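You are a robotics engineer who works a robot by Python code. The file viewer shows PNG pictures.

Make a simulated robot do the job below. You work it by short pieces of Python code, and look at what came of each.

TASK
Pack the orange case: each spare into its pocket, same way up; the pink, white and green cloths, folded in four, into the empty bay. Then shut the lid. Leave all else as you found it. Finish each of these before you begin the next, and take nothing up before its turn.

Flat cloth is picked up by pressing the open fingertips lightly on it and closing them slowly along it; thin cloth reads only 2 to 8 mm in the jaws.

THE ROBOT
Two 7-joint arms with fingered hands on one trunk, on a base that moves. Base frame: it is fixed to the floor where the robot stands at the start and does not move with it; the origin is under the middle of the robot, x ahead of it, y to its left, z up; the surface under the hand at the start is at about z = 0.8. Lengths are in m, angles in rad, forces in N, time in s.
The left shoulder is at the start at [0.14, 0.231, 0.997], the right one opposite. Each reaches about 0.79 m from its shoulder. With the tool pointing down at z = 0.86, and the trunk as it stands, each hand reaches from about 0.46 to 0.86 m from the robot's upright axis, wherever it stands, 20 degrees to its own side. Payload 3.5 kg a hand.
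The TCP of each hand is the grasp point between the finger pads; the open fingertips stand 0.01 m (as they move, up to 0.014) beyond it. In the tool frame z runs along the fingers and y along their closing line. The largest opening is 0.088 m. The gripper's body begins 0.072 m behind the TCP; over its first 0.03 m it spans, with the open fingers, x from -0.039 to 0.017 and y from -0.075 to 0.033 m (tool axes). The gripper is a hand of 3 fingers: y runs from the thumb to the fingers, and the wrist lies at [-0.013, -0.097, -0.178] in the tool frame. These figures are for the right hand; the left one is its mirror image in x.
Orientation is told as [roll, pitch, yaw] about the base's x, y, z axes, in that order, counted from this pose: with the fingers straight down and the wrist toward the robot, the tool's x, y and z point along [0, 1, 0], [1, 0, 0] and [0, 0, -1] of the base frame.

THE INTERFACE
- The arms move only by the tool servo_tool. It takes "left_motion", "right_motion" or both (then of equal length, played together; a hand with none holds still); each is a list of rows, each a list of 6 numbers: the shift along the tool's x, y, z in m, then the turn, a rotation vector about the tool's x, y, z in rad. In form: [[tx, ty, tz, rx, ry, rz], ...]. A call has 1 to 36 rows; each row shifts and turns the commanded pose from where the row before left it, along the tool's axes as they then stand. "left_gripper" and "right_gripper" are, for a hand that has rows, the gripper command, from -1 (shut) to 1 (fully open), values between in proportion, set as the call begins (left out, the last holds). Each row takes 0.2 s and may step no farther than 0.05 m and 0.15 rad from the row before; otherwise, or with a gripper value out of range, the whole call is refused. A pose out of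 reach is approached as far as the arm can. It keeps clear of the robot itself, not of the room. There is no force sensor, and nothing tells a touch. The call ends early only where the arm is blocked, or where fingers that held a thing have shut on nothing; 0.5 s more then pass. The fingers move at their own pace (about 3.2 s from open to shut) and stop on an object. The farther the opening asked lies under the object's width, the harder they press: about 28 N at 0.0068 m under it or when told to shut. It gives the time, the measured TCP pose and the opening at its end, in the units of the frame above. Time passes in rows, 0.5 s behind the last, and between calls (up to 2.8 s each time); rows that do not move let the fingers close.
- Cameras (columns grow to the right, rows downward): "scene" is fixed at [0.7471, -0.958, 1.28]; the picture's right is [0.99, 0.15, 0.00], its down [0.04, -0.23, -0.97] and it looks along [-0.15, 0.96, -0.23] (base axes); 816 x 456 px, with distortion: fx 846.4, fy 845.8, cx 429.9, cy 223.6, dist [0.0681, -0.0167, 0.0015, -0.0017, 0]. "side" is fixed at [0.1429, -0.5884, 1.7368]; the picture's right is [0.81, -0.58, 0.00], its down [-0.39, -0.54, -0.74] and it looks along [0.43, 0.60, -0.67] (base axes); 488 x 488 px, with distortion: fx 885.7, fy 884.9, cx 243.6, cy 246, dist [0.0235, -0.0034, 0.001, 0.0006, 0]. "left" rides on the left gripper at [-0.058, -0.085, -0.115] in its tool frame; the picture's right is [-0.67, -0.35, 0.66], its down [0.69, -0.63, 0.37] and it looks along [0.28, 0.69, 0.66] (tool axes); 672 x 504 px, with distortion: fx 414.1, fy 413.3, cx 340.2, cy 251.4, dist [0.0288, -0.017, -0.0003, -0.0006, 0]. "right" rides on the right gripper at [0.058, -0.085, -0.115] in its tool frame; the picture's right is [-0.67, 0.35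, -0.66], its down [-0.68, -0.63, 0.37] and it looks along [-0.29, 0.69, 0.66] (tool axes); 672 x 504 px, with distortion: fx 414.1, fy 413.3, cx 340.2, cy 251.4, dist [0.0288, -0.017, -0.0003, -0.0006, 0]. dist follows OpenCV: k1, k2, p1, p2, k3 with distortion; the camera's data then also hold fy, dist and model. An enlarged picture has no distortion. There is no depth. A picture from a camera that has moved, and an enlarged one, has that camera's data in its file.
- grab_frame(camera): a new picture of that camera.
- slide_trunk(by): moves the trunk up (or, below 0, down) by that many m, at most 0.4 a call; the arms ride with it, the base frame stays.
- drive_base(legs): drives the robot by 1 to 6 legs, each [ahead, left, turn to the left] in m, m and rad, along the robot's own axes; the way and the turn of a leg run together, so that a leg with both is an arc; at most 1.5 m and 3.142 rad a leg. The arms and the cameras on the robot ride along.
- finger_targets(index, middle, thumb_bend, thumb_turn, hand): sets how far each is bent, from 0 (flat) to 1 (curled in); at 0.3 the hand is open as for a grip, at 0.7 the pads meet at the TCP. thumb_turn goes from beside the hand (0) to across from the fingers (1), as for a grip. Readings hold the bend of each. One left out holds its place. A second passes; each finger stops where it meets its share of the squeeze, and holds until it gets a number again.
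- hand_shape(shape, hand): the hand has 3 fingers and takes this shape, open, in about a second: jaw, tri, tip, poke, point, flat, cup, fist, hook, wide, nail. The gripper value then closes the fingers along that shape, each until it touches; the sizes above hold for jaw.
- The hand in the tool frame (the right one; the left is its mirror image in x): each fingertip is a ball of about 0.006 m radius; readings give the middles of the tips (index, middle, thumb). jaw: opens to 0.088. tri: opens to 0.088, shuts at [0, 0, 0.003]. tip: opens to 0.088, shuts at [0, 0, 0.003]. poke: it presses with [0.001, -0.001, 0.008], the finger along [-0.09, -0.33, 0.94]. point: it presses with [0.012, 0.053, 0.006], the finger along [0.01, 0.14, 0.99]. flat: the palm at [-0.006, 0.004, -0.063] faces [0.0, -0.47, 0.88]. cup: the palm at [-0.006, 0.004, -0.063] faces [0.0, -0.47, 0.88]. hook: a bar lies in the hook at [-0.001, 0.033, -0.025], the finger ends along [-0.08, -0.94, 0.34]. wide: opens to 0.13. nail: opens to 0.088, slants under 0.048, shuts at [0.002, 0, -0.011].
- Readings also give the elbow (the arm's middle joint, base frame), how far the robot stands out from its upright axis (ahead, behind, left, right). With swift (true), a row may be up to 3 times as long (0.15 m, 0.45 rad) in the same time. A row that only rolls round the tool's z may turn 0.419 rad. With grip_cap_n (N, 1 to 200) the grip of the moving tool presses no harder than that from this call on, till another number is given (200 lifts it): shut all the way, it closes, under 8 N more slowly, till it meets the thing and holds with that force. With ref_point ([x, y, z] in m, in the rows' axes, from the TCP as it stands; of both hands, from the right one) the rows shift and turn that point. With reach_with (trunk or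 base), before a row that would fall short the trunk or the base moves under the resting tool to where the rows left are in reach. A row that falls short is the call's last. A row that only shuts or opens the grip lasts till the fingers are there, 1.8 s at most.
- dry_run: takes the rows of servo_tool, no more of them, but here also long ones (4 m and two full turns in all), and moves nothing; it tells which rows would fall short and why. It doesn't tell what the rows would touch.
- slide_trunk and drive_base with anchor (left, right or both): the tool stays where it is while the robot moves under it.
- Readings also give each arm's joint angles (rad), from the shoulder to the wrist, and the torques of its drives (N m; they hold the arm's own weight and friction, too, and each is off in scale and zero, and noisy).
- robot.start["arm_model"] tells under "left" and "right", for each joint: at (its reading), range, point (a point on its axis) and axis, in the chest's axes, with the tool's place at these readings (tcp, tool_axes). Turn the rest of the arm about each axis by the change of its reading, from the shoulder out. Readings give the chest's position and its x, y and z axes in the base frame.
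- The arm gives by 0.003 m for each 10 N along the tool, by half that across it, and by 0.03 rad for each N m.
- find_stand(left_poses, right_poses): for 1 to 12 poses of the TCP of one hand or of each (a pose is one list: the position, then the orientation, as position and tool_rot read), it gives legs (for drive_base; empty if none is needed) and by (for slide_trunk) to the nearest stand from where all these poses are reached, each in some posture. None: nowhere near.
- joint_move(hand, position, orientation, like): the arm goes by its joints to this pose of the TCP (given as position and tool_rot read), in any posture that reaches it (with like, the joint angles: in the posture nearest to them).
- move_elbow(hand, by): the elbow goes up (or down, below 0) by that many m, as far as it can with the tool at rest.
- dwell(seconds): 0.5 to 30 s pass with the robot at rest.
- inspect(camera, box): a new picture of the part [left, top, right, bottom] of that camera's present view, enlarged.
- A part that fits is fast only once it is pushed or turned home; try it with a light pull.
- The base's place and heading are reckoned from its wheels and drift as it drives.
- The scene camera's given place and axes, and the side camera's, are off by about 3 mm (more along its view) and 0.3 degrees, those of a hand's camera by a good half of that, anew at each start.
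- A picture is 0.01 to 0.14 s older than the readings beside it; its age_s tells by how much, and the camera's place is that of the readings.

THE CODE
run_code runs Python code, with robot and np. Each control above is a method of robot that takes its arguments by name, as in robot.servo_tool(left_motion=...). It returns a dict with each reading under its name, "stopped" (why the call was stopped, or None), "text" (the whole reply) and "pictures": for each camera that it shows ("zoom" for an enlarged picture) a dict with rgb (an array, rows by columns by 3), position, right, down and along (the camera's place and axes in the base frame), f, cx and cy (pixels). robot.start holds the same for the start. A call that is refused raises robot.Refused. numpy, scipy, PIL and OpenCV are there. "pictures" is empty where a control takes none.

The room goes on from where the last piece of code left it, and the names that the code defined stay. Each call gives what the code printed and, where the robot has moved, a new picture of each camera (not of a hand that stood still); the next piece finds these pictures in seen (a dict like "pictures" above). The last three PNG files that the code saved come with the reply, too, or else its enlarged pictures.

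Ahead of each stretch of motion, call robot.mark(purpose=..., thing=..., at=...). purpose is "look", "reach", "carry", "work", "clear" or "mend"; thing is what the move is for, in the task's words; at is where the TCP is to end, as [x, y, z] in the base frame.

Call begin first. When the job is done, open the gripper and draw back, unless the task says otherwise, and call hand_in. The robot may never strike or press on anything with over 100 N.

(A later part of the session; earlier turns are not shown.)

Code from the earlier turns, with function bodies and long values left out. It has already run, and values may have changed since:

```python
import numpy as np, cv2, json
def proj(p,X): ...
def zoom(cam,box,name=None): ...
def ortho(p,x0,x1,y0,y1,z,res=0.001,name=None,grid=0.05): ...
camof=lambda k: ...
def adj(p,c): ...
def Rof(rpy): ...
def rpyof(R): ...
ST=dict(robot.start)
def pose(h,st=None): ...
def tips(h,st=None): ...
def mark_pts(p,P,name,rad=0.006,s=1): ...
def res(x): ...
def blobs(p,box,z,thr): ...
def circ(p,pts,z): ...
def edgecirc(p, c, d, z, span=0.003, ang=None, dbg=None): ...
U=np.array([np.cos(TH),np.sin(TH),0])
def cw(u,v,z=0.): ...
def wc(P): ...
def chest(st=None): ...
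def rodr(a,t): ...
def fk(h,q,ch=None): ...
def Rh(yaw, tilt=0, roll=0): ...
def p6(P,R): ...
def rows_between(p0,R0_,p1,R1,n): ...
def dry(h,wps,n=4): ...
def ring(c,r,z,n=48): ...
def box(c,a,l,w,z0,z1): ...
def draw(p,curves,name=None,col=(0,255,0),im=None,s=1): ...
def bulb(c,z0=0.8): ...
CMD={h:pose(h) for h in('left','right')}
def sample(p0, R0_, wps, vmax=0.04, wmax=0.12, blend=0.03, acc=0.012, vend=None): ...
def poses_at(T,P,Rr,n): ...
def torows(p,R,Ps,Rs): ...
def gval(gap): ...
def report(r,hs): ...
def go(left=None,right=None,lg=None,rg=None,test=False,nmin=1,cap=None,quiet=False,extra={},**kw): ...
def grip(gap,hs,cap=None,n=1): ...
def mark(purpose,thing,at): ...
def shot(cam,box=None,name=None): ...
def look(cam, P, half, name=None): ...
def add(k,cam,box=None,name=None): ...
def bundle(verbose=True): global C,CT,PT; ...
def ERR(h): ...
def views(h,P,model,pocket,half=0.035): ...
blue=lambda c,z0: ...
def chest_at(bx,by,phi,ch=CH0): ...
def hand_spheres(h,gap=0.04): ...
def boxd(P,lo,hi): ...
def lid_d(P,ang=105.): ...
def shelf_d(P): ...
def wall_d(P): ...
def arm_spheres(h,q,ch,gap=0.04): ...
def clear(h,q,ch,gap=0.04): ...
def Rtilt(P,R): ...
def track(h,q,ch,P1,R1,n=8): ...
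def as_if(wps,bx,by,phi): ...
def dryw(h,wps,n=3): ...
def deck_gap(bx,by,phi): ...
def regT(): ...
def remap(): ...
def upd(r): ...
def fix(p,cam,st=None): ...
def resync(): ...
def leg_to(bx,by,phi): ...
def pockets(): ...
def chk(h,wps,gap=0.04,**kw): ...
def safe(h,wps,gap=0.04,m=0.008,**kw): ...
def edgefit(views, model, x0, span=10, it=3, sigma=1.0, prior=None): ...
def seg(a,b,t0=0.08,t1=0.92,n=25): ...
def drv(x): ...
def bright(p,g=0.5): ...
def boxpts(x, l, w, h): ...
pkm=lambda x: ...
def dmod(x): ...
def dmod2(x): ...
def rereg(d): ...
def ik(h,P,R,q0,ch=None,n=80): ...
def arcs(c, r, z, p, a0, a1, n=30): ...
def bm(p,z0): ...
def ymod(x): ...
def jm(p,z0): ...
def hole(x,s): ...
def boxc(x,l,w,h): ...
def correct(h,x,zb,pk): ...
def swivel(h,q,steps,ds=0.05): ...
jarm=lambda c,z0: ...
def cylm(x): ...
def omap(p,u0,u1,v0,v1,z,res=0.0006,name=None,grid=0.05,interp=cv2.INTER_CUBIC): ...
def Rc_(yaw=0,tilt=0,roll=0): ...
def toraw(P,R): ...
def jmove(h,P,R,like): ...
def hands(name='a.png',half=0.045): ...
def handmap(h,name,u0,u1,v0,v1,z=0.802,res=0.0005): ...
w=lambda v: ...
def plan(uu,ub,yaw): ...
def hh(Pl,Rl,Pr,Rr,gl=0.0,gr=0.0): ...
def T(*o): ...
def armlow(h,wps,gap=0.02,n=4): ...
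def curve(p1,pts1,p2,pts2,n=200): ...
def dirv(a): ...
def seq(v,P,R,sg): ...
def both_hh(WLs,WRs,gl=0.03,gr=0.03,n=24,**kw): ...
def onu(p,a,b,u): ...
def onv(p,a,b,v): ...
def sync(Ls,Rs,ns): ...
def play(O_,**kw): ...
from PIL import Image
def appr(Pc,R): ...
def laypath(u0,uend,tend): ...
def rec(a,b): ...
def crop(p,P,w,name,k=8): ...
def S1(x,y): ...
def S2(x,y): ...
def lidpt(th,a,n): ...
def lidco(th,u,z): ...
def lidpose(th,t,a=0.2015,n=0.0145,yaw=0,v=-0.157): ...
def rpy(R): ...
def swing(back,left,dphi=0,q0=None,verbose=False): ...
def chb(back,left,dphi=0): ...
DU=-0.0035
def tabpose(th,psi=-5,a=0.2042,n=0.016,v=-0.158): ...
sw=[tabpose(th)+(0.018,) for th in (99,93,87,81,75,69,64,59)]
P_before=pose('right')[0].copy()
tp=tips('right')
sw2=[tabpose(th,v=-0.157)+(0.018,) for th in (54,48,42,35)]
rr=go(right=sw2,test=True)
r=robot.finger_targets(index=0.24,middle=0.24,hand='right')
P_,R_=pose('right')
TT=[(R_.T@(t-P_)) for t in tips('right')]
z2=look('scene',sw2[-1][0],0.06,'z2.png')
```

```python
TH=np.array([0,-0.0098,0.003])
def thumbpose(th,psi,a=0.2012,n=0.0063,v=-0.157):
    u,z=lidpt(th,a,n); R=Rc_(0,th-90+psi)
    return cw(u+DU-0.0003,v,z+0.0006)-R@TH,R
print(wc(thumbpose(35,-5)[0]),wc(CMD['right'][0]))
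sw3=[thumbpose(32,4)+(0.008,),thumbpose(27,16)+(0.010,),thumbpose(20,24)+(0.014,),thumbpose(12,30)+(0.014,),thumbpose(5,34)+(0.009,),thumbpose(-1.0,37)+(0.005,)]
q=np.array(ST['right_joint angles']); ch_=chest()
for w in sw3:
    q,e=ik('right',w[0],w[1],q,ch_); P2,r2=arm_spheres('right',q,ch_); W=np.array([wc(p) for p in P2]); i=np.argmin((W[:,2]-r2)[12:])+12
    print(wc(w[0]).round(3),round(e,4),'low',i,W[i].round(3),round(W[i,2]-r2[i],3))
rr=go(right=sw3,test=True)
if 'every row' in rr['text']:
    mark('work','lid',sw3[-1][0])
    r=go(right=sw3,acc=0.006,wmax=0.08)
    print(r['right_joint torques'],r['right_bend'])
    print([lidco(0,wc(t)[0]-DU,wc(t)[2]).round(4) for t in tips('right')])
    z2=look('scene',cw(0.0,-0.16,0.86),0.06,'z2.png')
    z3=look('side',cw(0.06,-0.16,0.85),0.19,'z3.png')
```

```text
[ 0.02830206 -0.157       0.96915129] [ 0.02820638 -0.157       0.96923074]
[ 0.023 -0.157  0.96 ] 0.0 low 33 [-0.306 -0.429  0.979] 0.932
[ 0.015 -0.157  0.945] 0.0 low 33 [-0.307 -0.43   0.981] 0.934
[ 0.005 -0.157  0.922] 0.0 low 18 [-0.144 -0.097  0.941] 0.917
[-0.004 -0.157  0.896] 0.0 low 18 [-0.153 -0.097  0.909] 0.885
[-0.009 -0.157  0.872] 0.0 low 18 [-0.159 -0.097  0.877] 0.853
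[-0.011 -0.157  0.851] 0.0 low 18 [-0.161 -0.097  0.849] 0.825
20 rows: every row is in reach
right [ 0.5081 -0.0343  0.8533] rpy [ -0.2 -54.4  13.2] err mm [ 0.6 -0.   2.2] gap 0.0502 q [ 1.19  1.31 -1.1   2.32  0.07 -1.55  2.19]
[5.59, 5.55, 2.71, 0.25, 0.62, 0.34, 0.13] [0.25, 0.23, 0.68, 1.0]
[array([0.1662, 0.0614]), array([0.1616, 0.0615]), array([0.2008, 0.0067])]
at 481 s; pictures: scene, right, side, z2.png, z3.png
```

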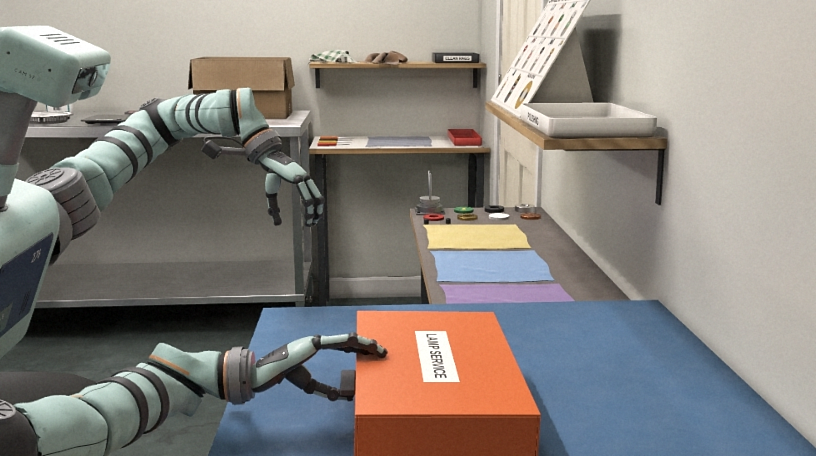

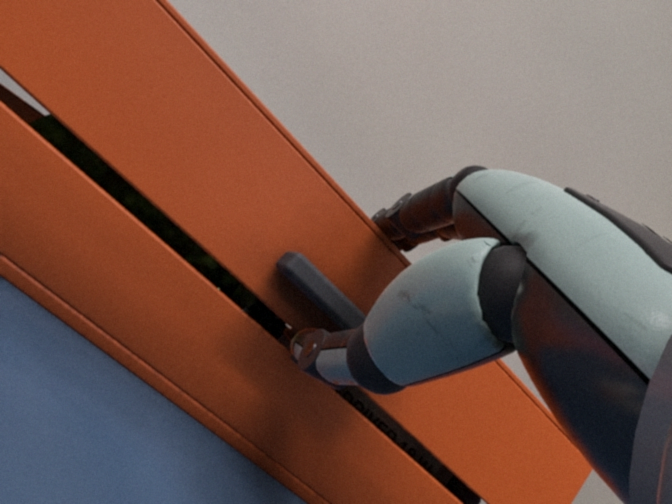

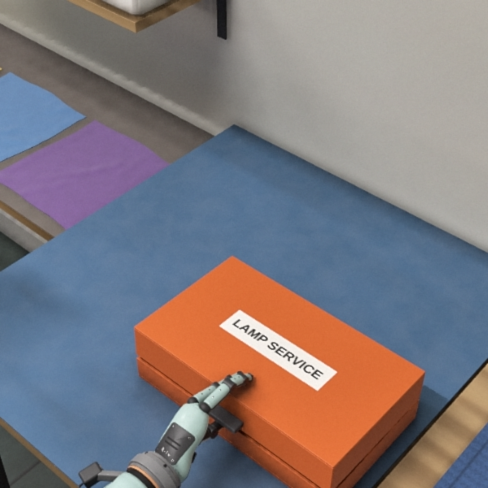

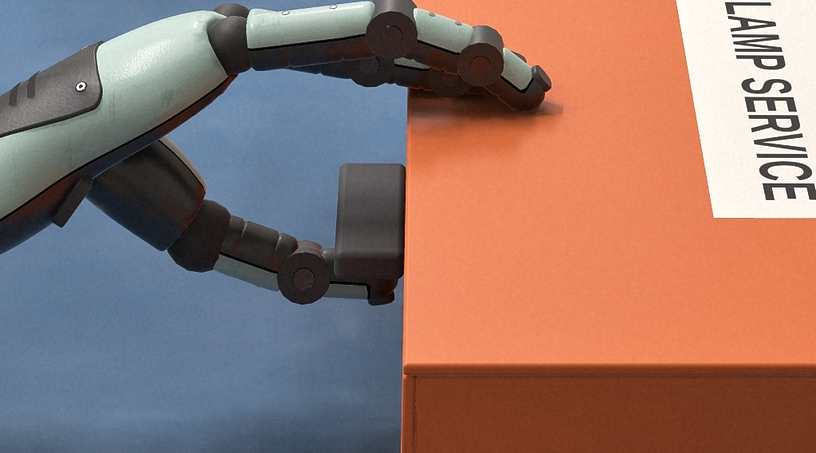

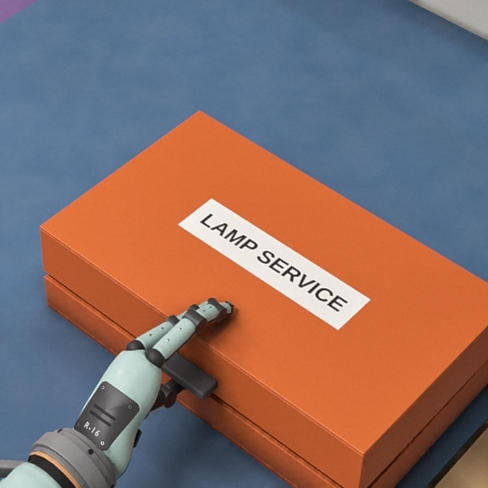

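```python
tq0=np.array(r['right_joint torques'])
P_,R_=pose('right'); TF=np.mean([(R_.T@(t-P_)) for t in tips('right')[:2]],axis=0); print(TF)
Pc_,Rc0=CMD['right']; piv=Pc_+Rc0@TF
Rn=Rc_(0,-47); Pn=piv+[0,0,-0.012]-Rn@TF
print(wc(piv),wc(Pn),wc(Pn+Rn@TH))
mark('work','lid',Pn)
r=go(right=[(Pn,Rn,0.004)])
print(r['right_joint torques'],r['right_bend'])
print([lidco(0,wc(t)[0]-DU,wc(t)[2]).round(4) for t in tips('right')])
z2=look('scene',cw(0.0,-0.16,0.86),0.06,'z2.png')
z3=look('side',cw(0.06,-0.16,0.85),0.19,'z3.png')
```

```text
[-0.00545  0.05715  0.0006 ]
[ 0.02333128 -0.16245     0.89696199] [-0.01608374 -0.157       0.84357432] [-0.02057327 -0.157       0.83436106]
right [ 0.5023 -0.0358  0.8504] rpy [ -0.2 -48.3  13.1] err mm [-0.  -0.3  6.8] gap 0.0505 q [ 1.22  1.33 -1.07  2.34  0.24 -1.54  2.13]
[2.37, 3.93, -0.05, -0.38, 2.25, 1.17, 0.12] [0.24, 0.24, 0.68, 1.0]
[array([0.1674, 0.0549]), array([0.1635, 0.0554]), array([0.2077, 0.0042])]
at 483 s; pictures: scene, right, side, z2.png, z3.png
```

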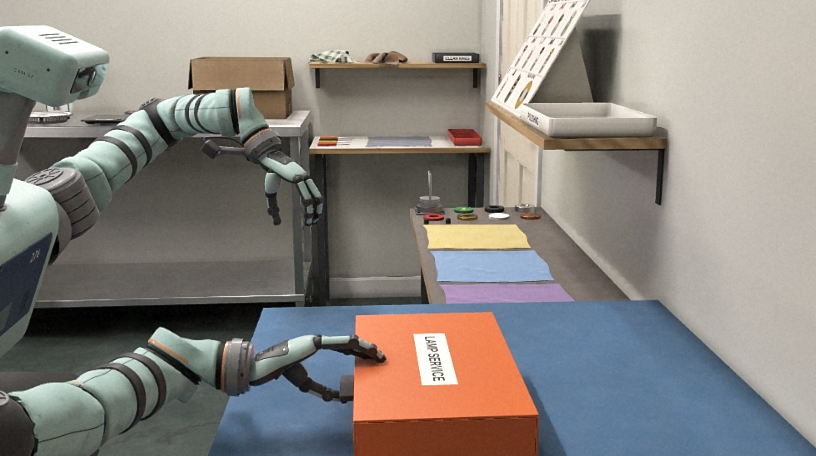

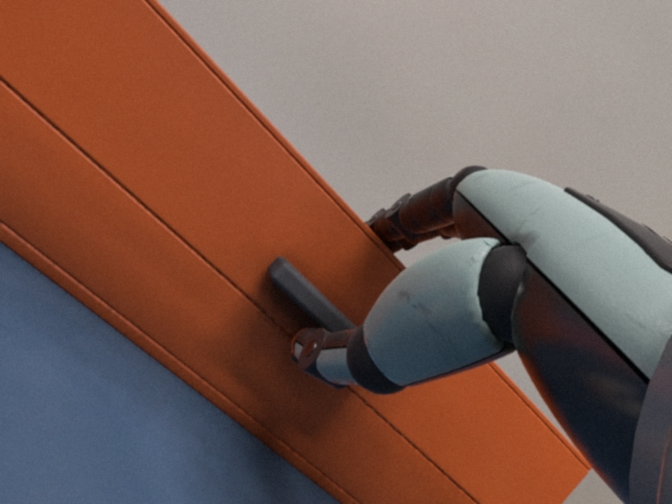

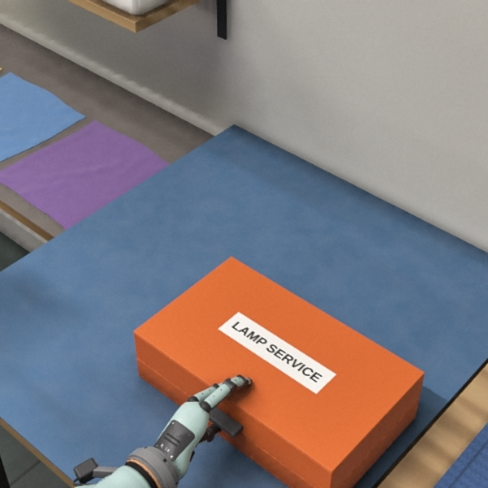

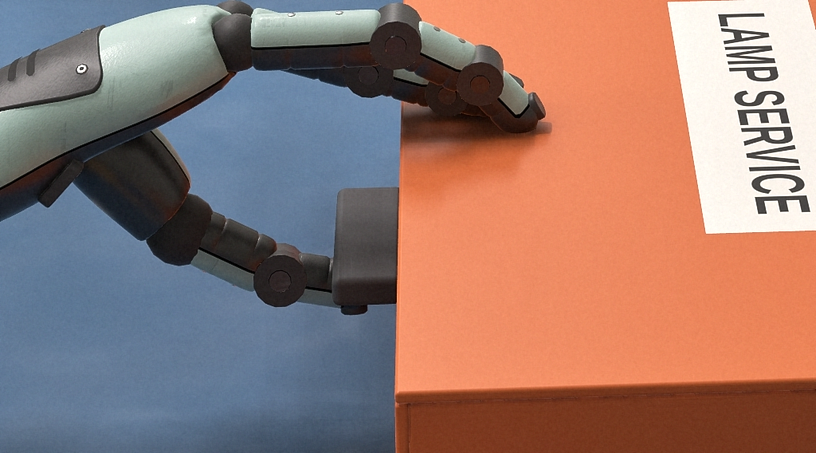

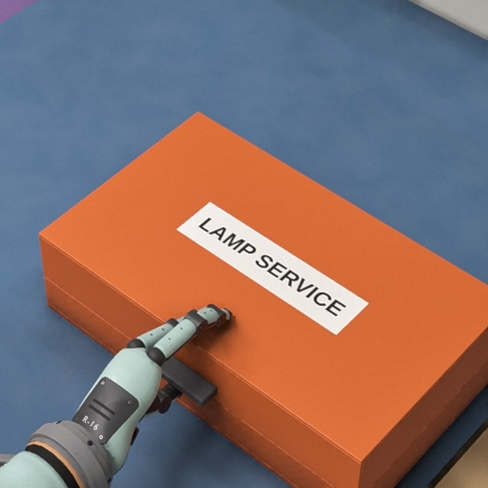

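```python
P1=Pn+[0,0,0.0085]; P2=P1-0.015*U+[0,0,0.0025]; P3=P2-0.016*U+[0,0,0.04]; 
P4=cw(-0.04,-0.19,0.985); R4=Rc_(0,-35)
w1=[(P1,Rn,0.005),(P2,Rn,0.007),(P3,Rc_(0,-44),0.018)]
rr=go(right=w1+[(P4,R4)],test=True)
if 'every row' in rr['text']:
    mark('clear','lid',P4)
    r=go(right=w1,blend=0.002)
    pr=shot('right',None,'z1.png')
    z3=look('side',cw(0.06,-0.16,0.85),0.19,'z3.png')
```

```text
11 rows: every row is in reach
right [ 0.4737 -0.043   0.8949] rpy [  0.4 -44.   12.7] err mm [ 1.6 -0.6  0.3] gap 0.0477 q [ 1.31  1.44 -0.98  2.49  0.56 -1.62  2.1 ]
at 485 s; pictures: scene, right, side, z1.png, z3.png
```

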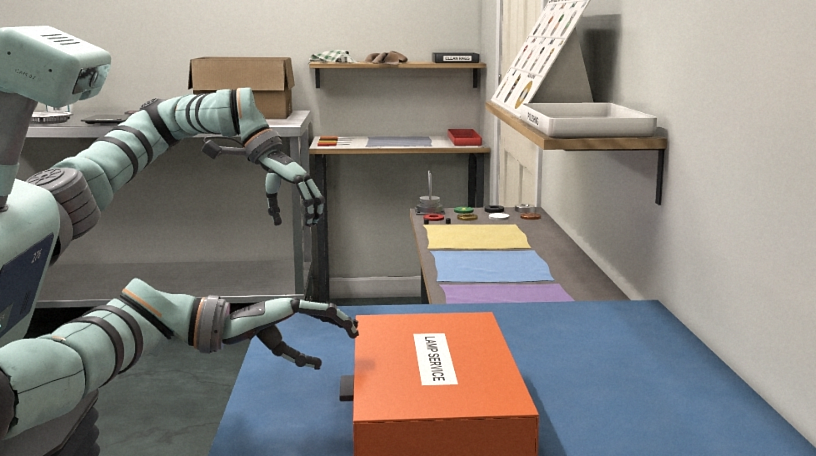

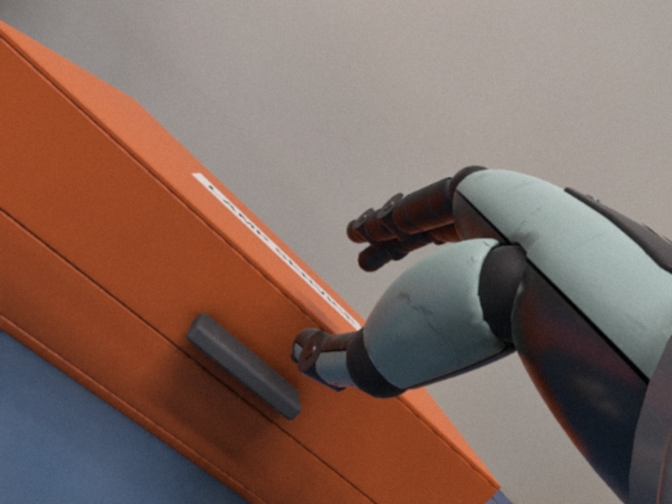

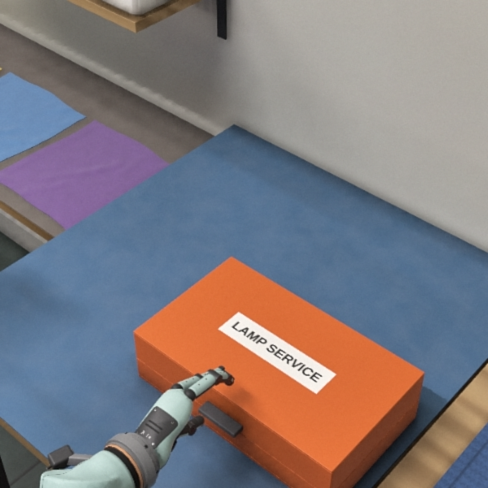

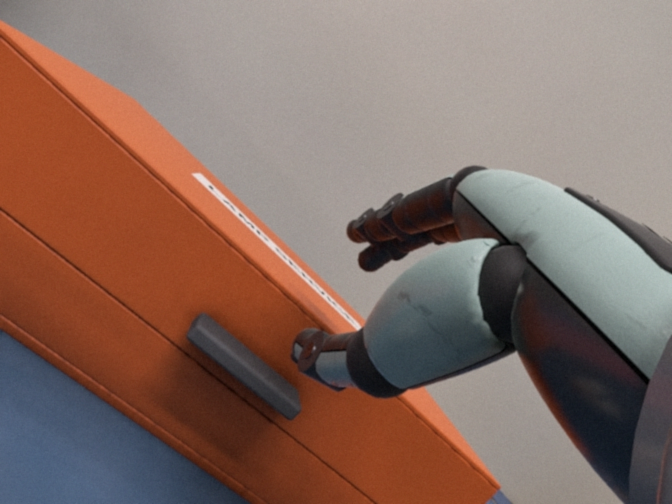

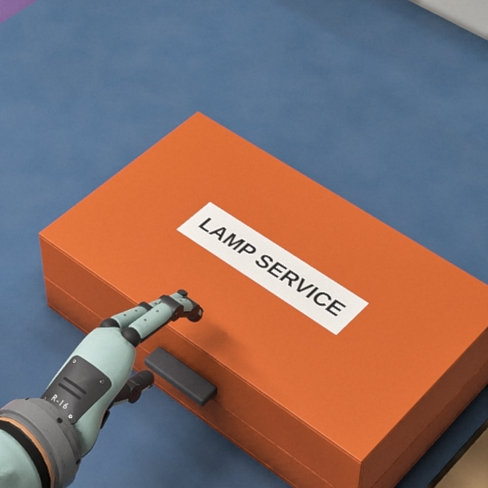

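```python
P4=cw(-0.02,-0.19,1.03); R4=Rc_(0,-25)
PLk,RLk=CMD['left']
rr=go(left=[(PLk,RLk)],right=[(P4,R4)],test=True)
if 'every row' in rr['text']:
    mark('clear','lid',P4)
    r=go(left=[(PLk,RLk)],right=[(P4,R4,0.025)],lg=0.088,rg=0.088,cap=200)
    print(r['left_finger_gap'],r['right_finger_gap'])
a=robot.start['pictures']; n_={c:robot.grab_frame(camera=c)['pictures'][c]['rgb'] for c in('scene','side')}
Image.fromarray(np.vstack([a['scene']['rgb'],n_['scene']])).save('cmp_scene.png')
Image.fromarray(np.hstack([a['side']['rgb'],n_['side']])).resize((1464,732),Image.LANCZOS).save('cmp_side.png')
```

```text
6 rows: every row is in reach
left [0.3275 0.342  0.969 ] rpy [ -0.1  -5.  -17.1] err mm [ 0.6 -0.8 -0.1] gap 0.0871 q [ 2.16  1.69 -1.35  2.2   2.   -1.21  0.92]
right [ 0.5073 -0.0692  1.0294] rpy [  0.1 -24.7  13. ] err mm [ 1.4 -0.7 -0.6] gap 0.0815 q [ 1.77  1.53 -0.83  2.12  1.52 -1.57  1.55]
0.0871 0.0815
at 488 s; pictures: scene, right, left, side, cmp_scene.png, cmp_side.png
```

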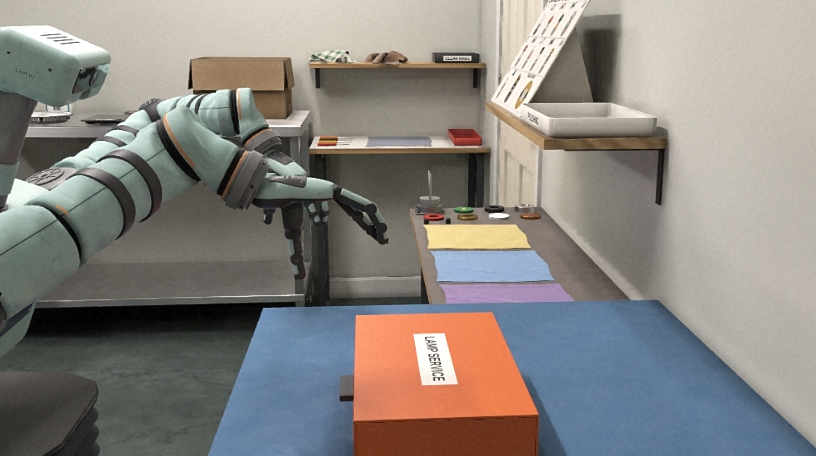

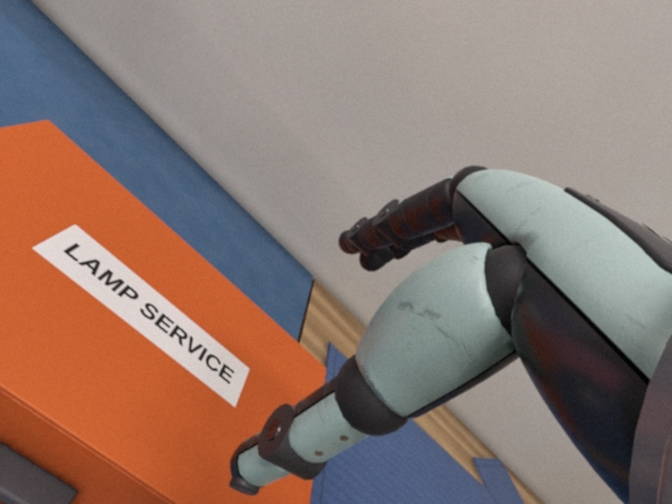

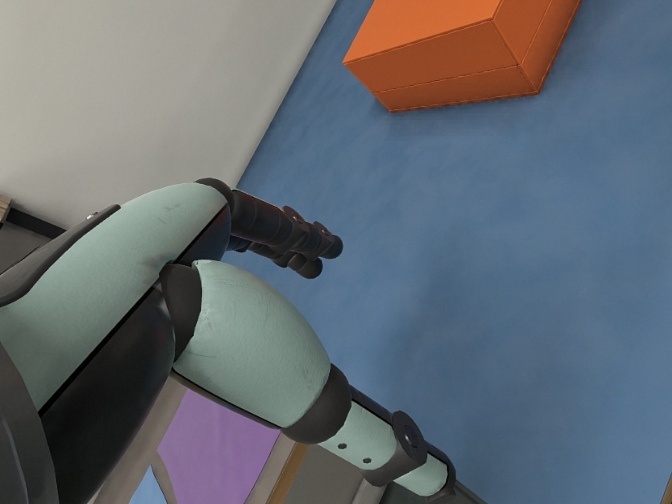

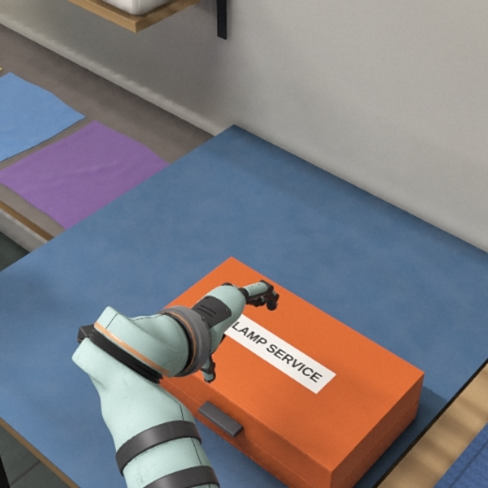

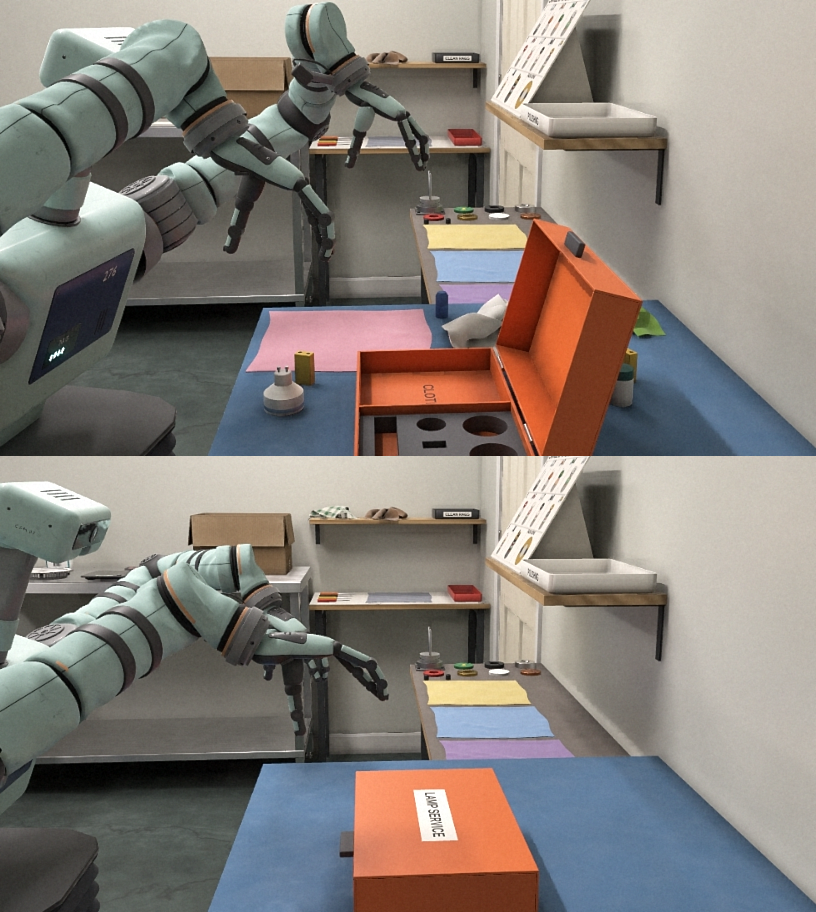

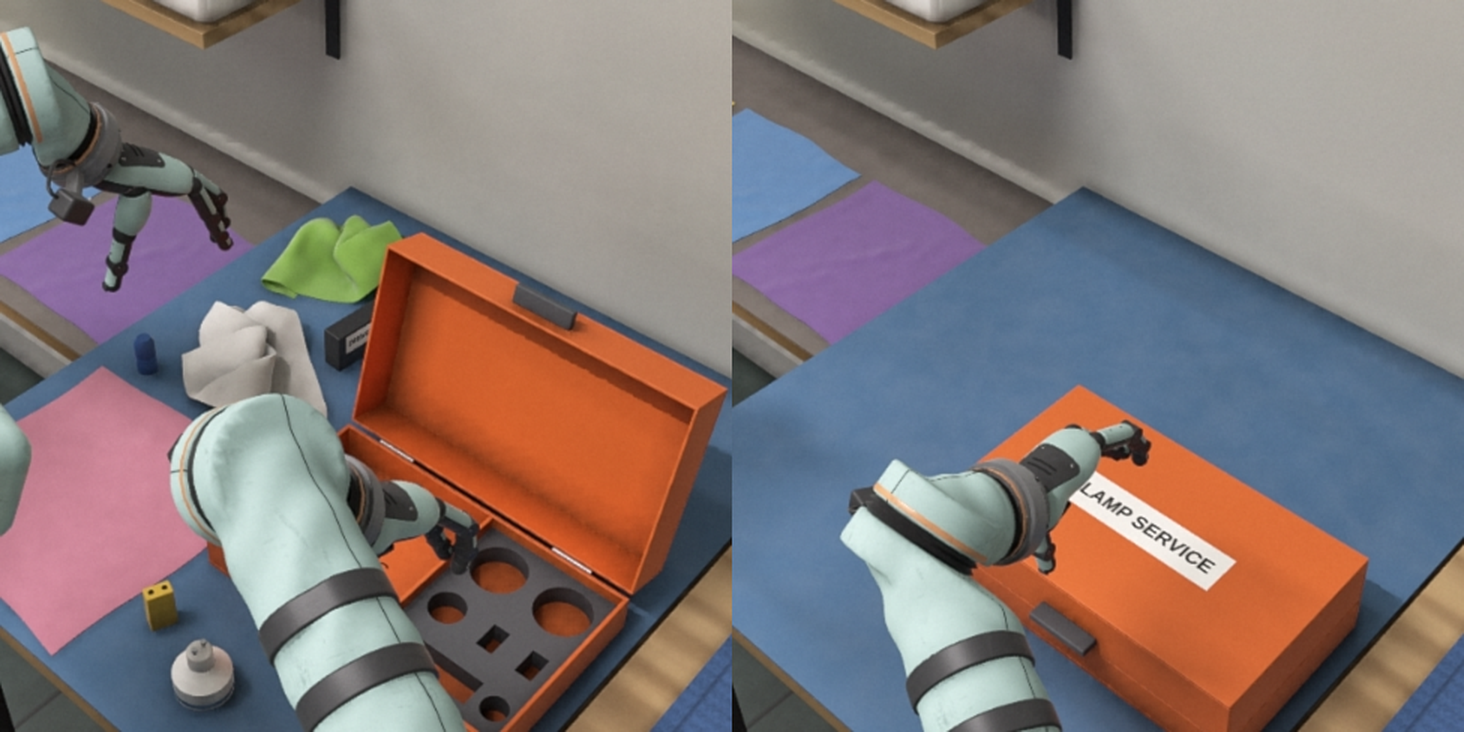

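Request:
hand_in()

```text
Handed in.
```

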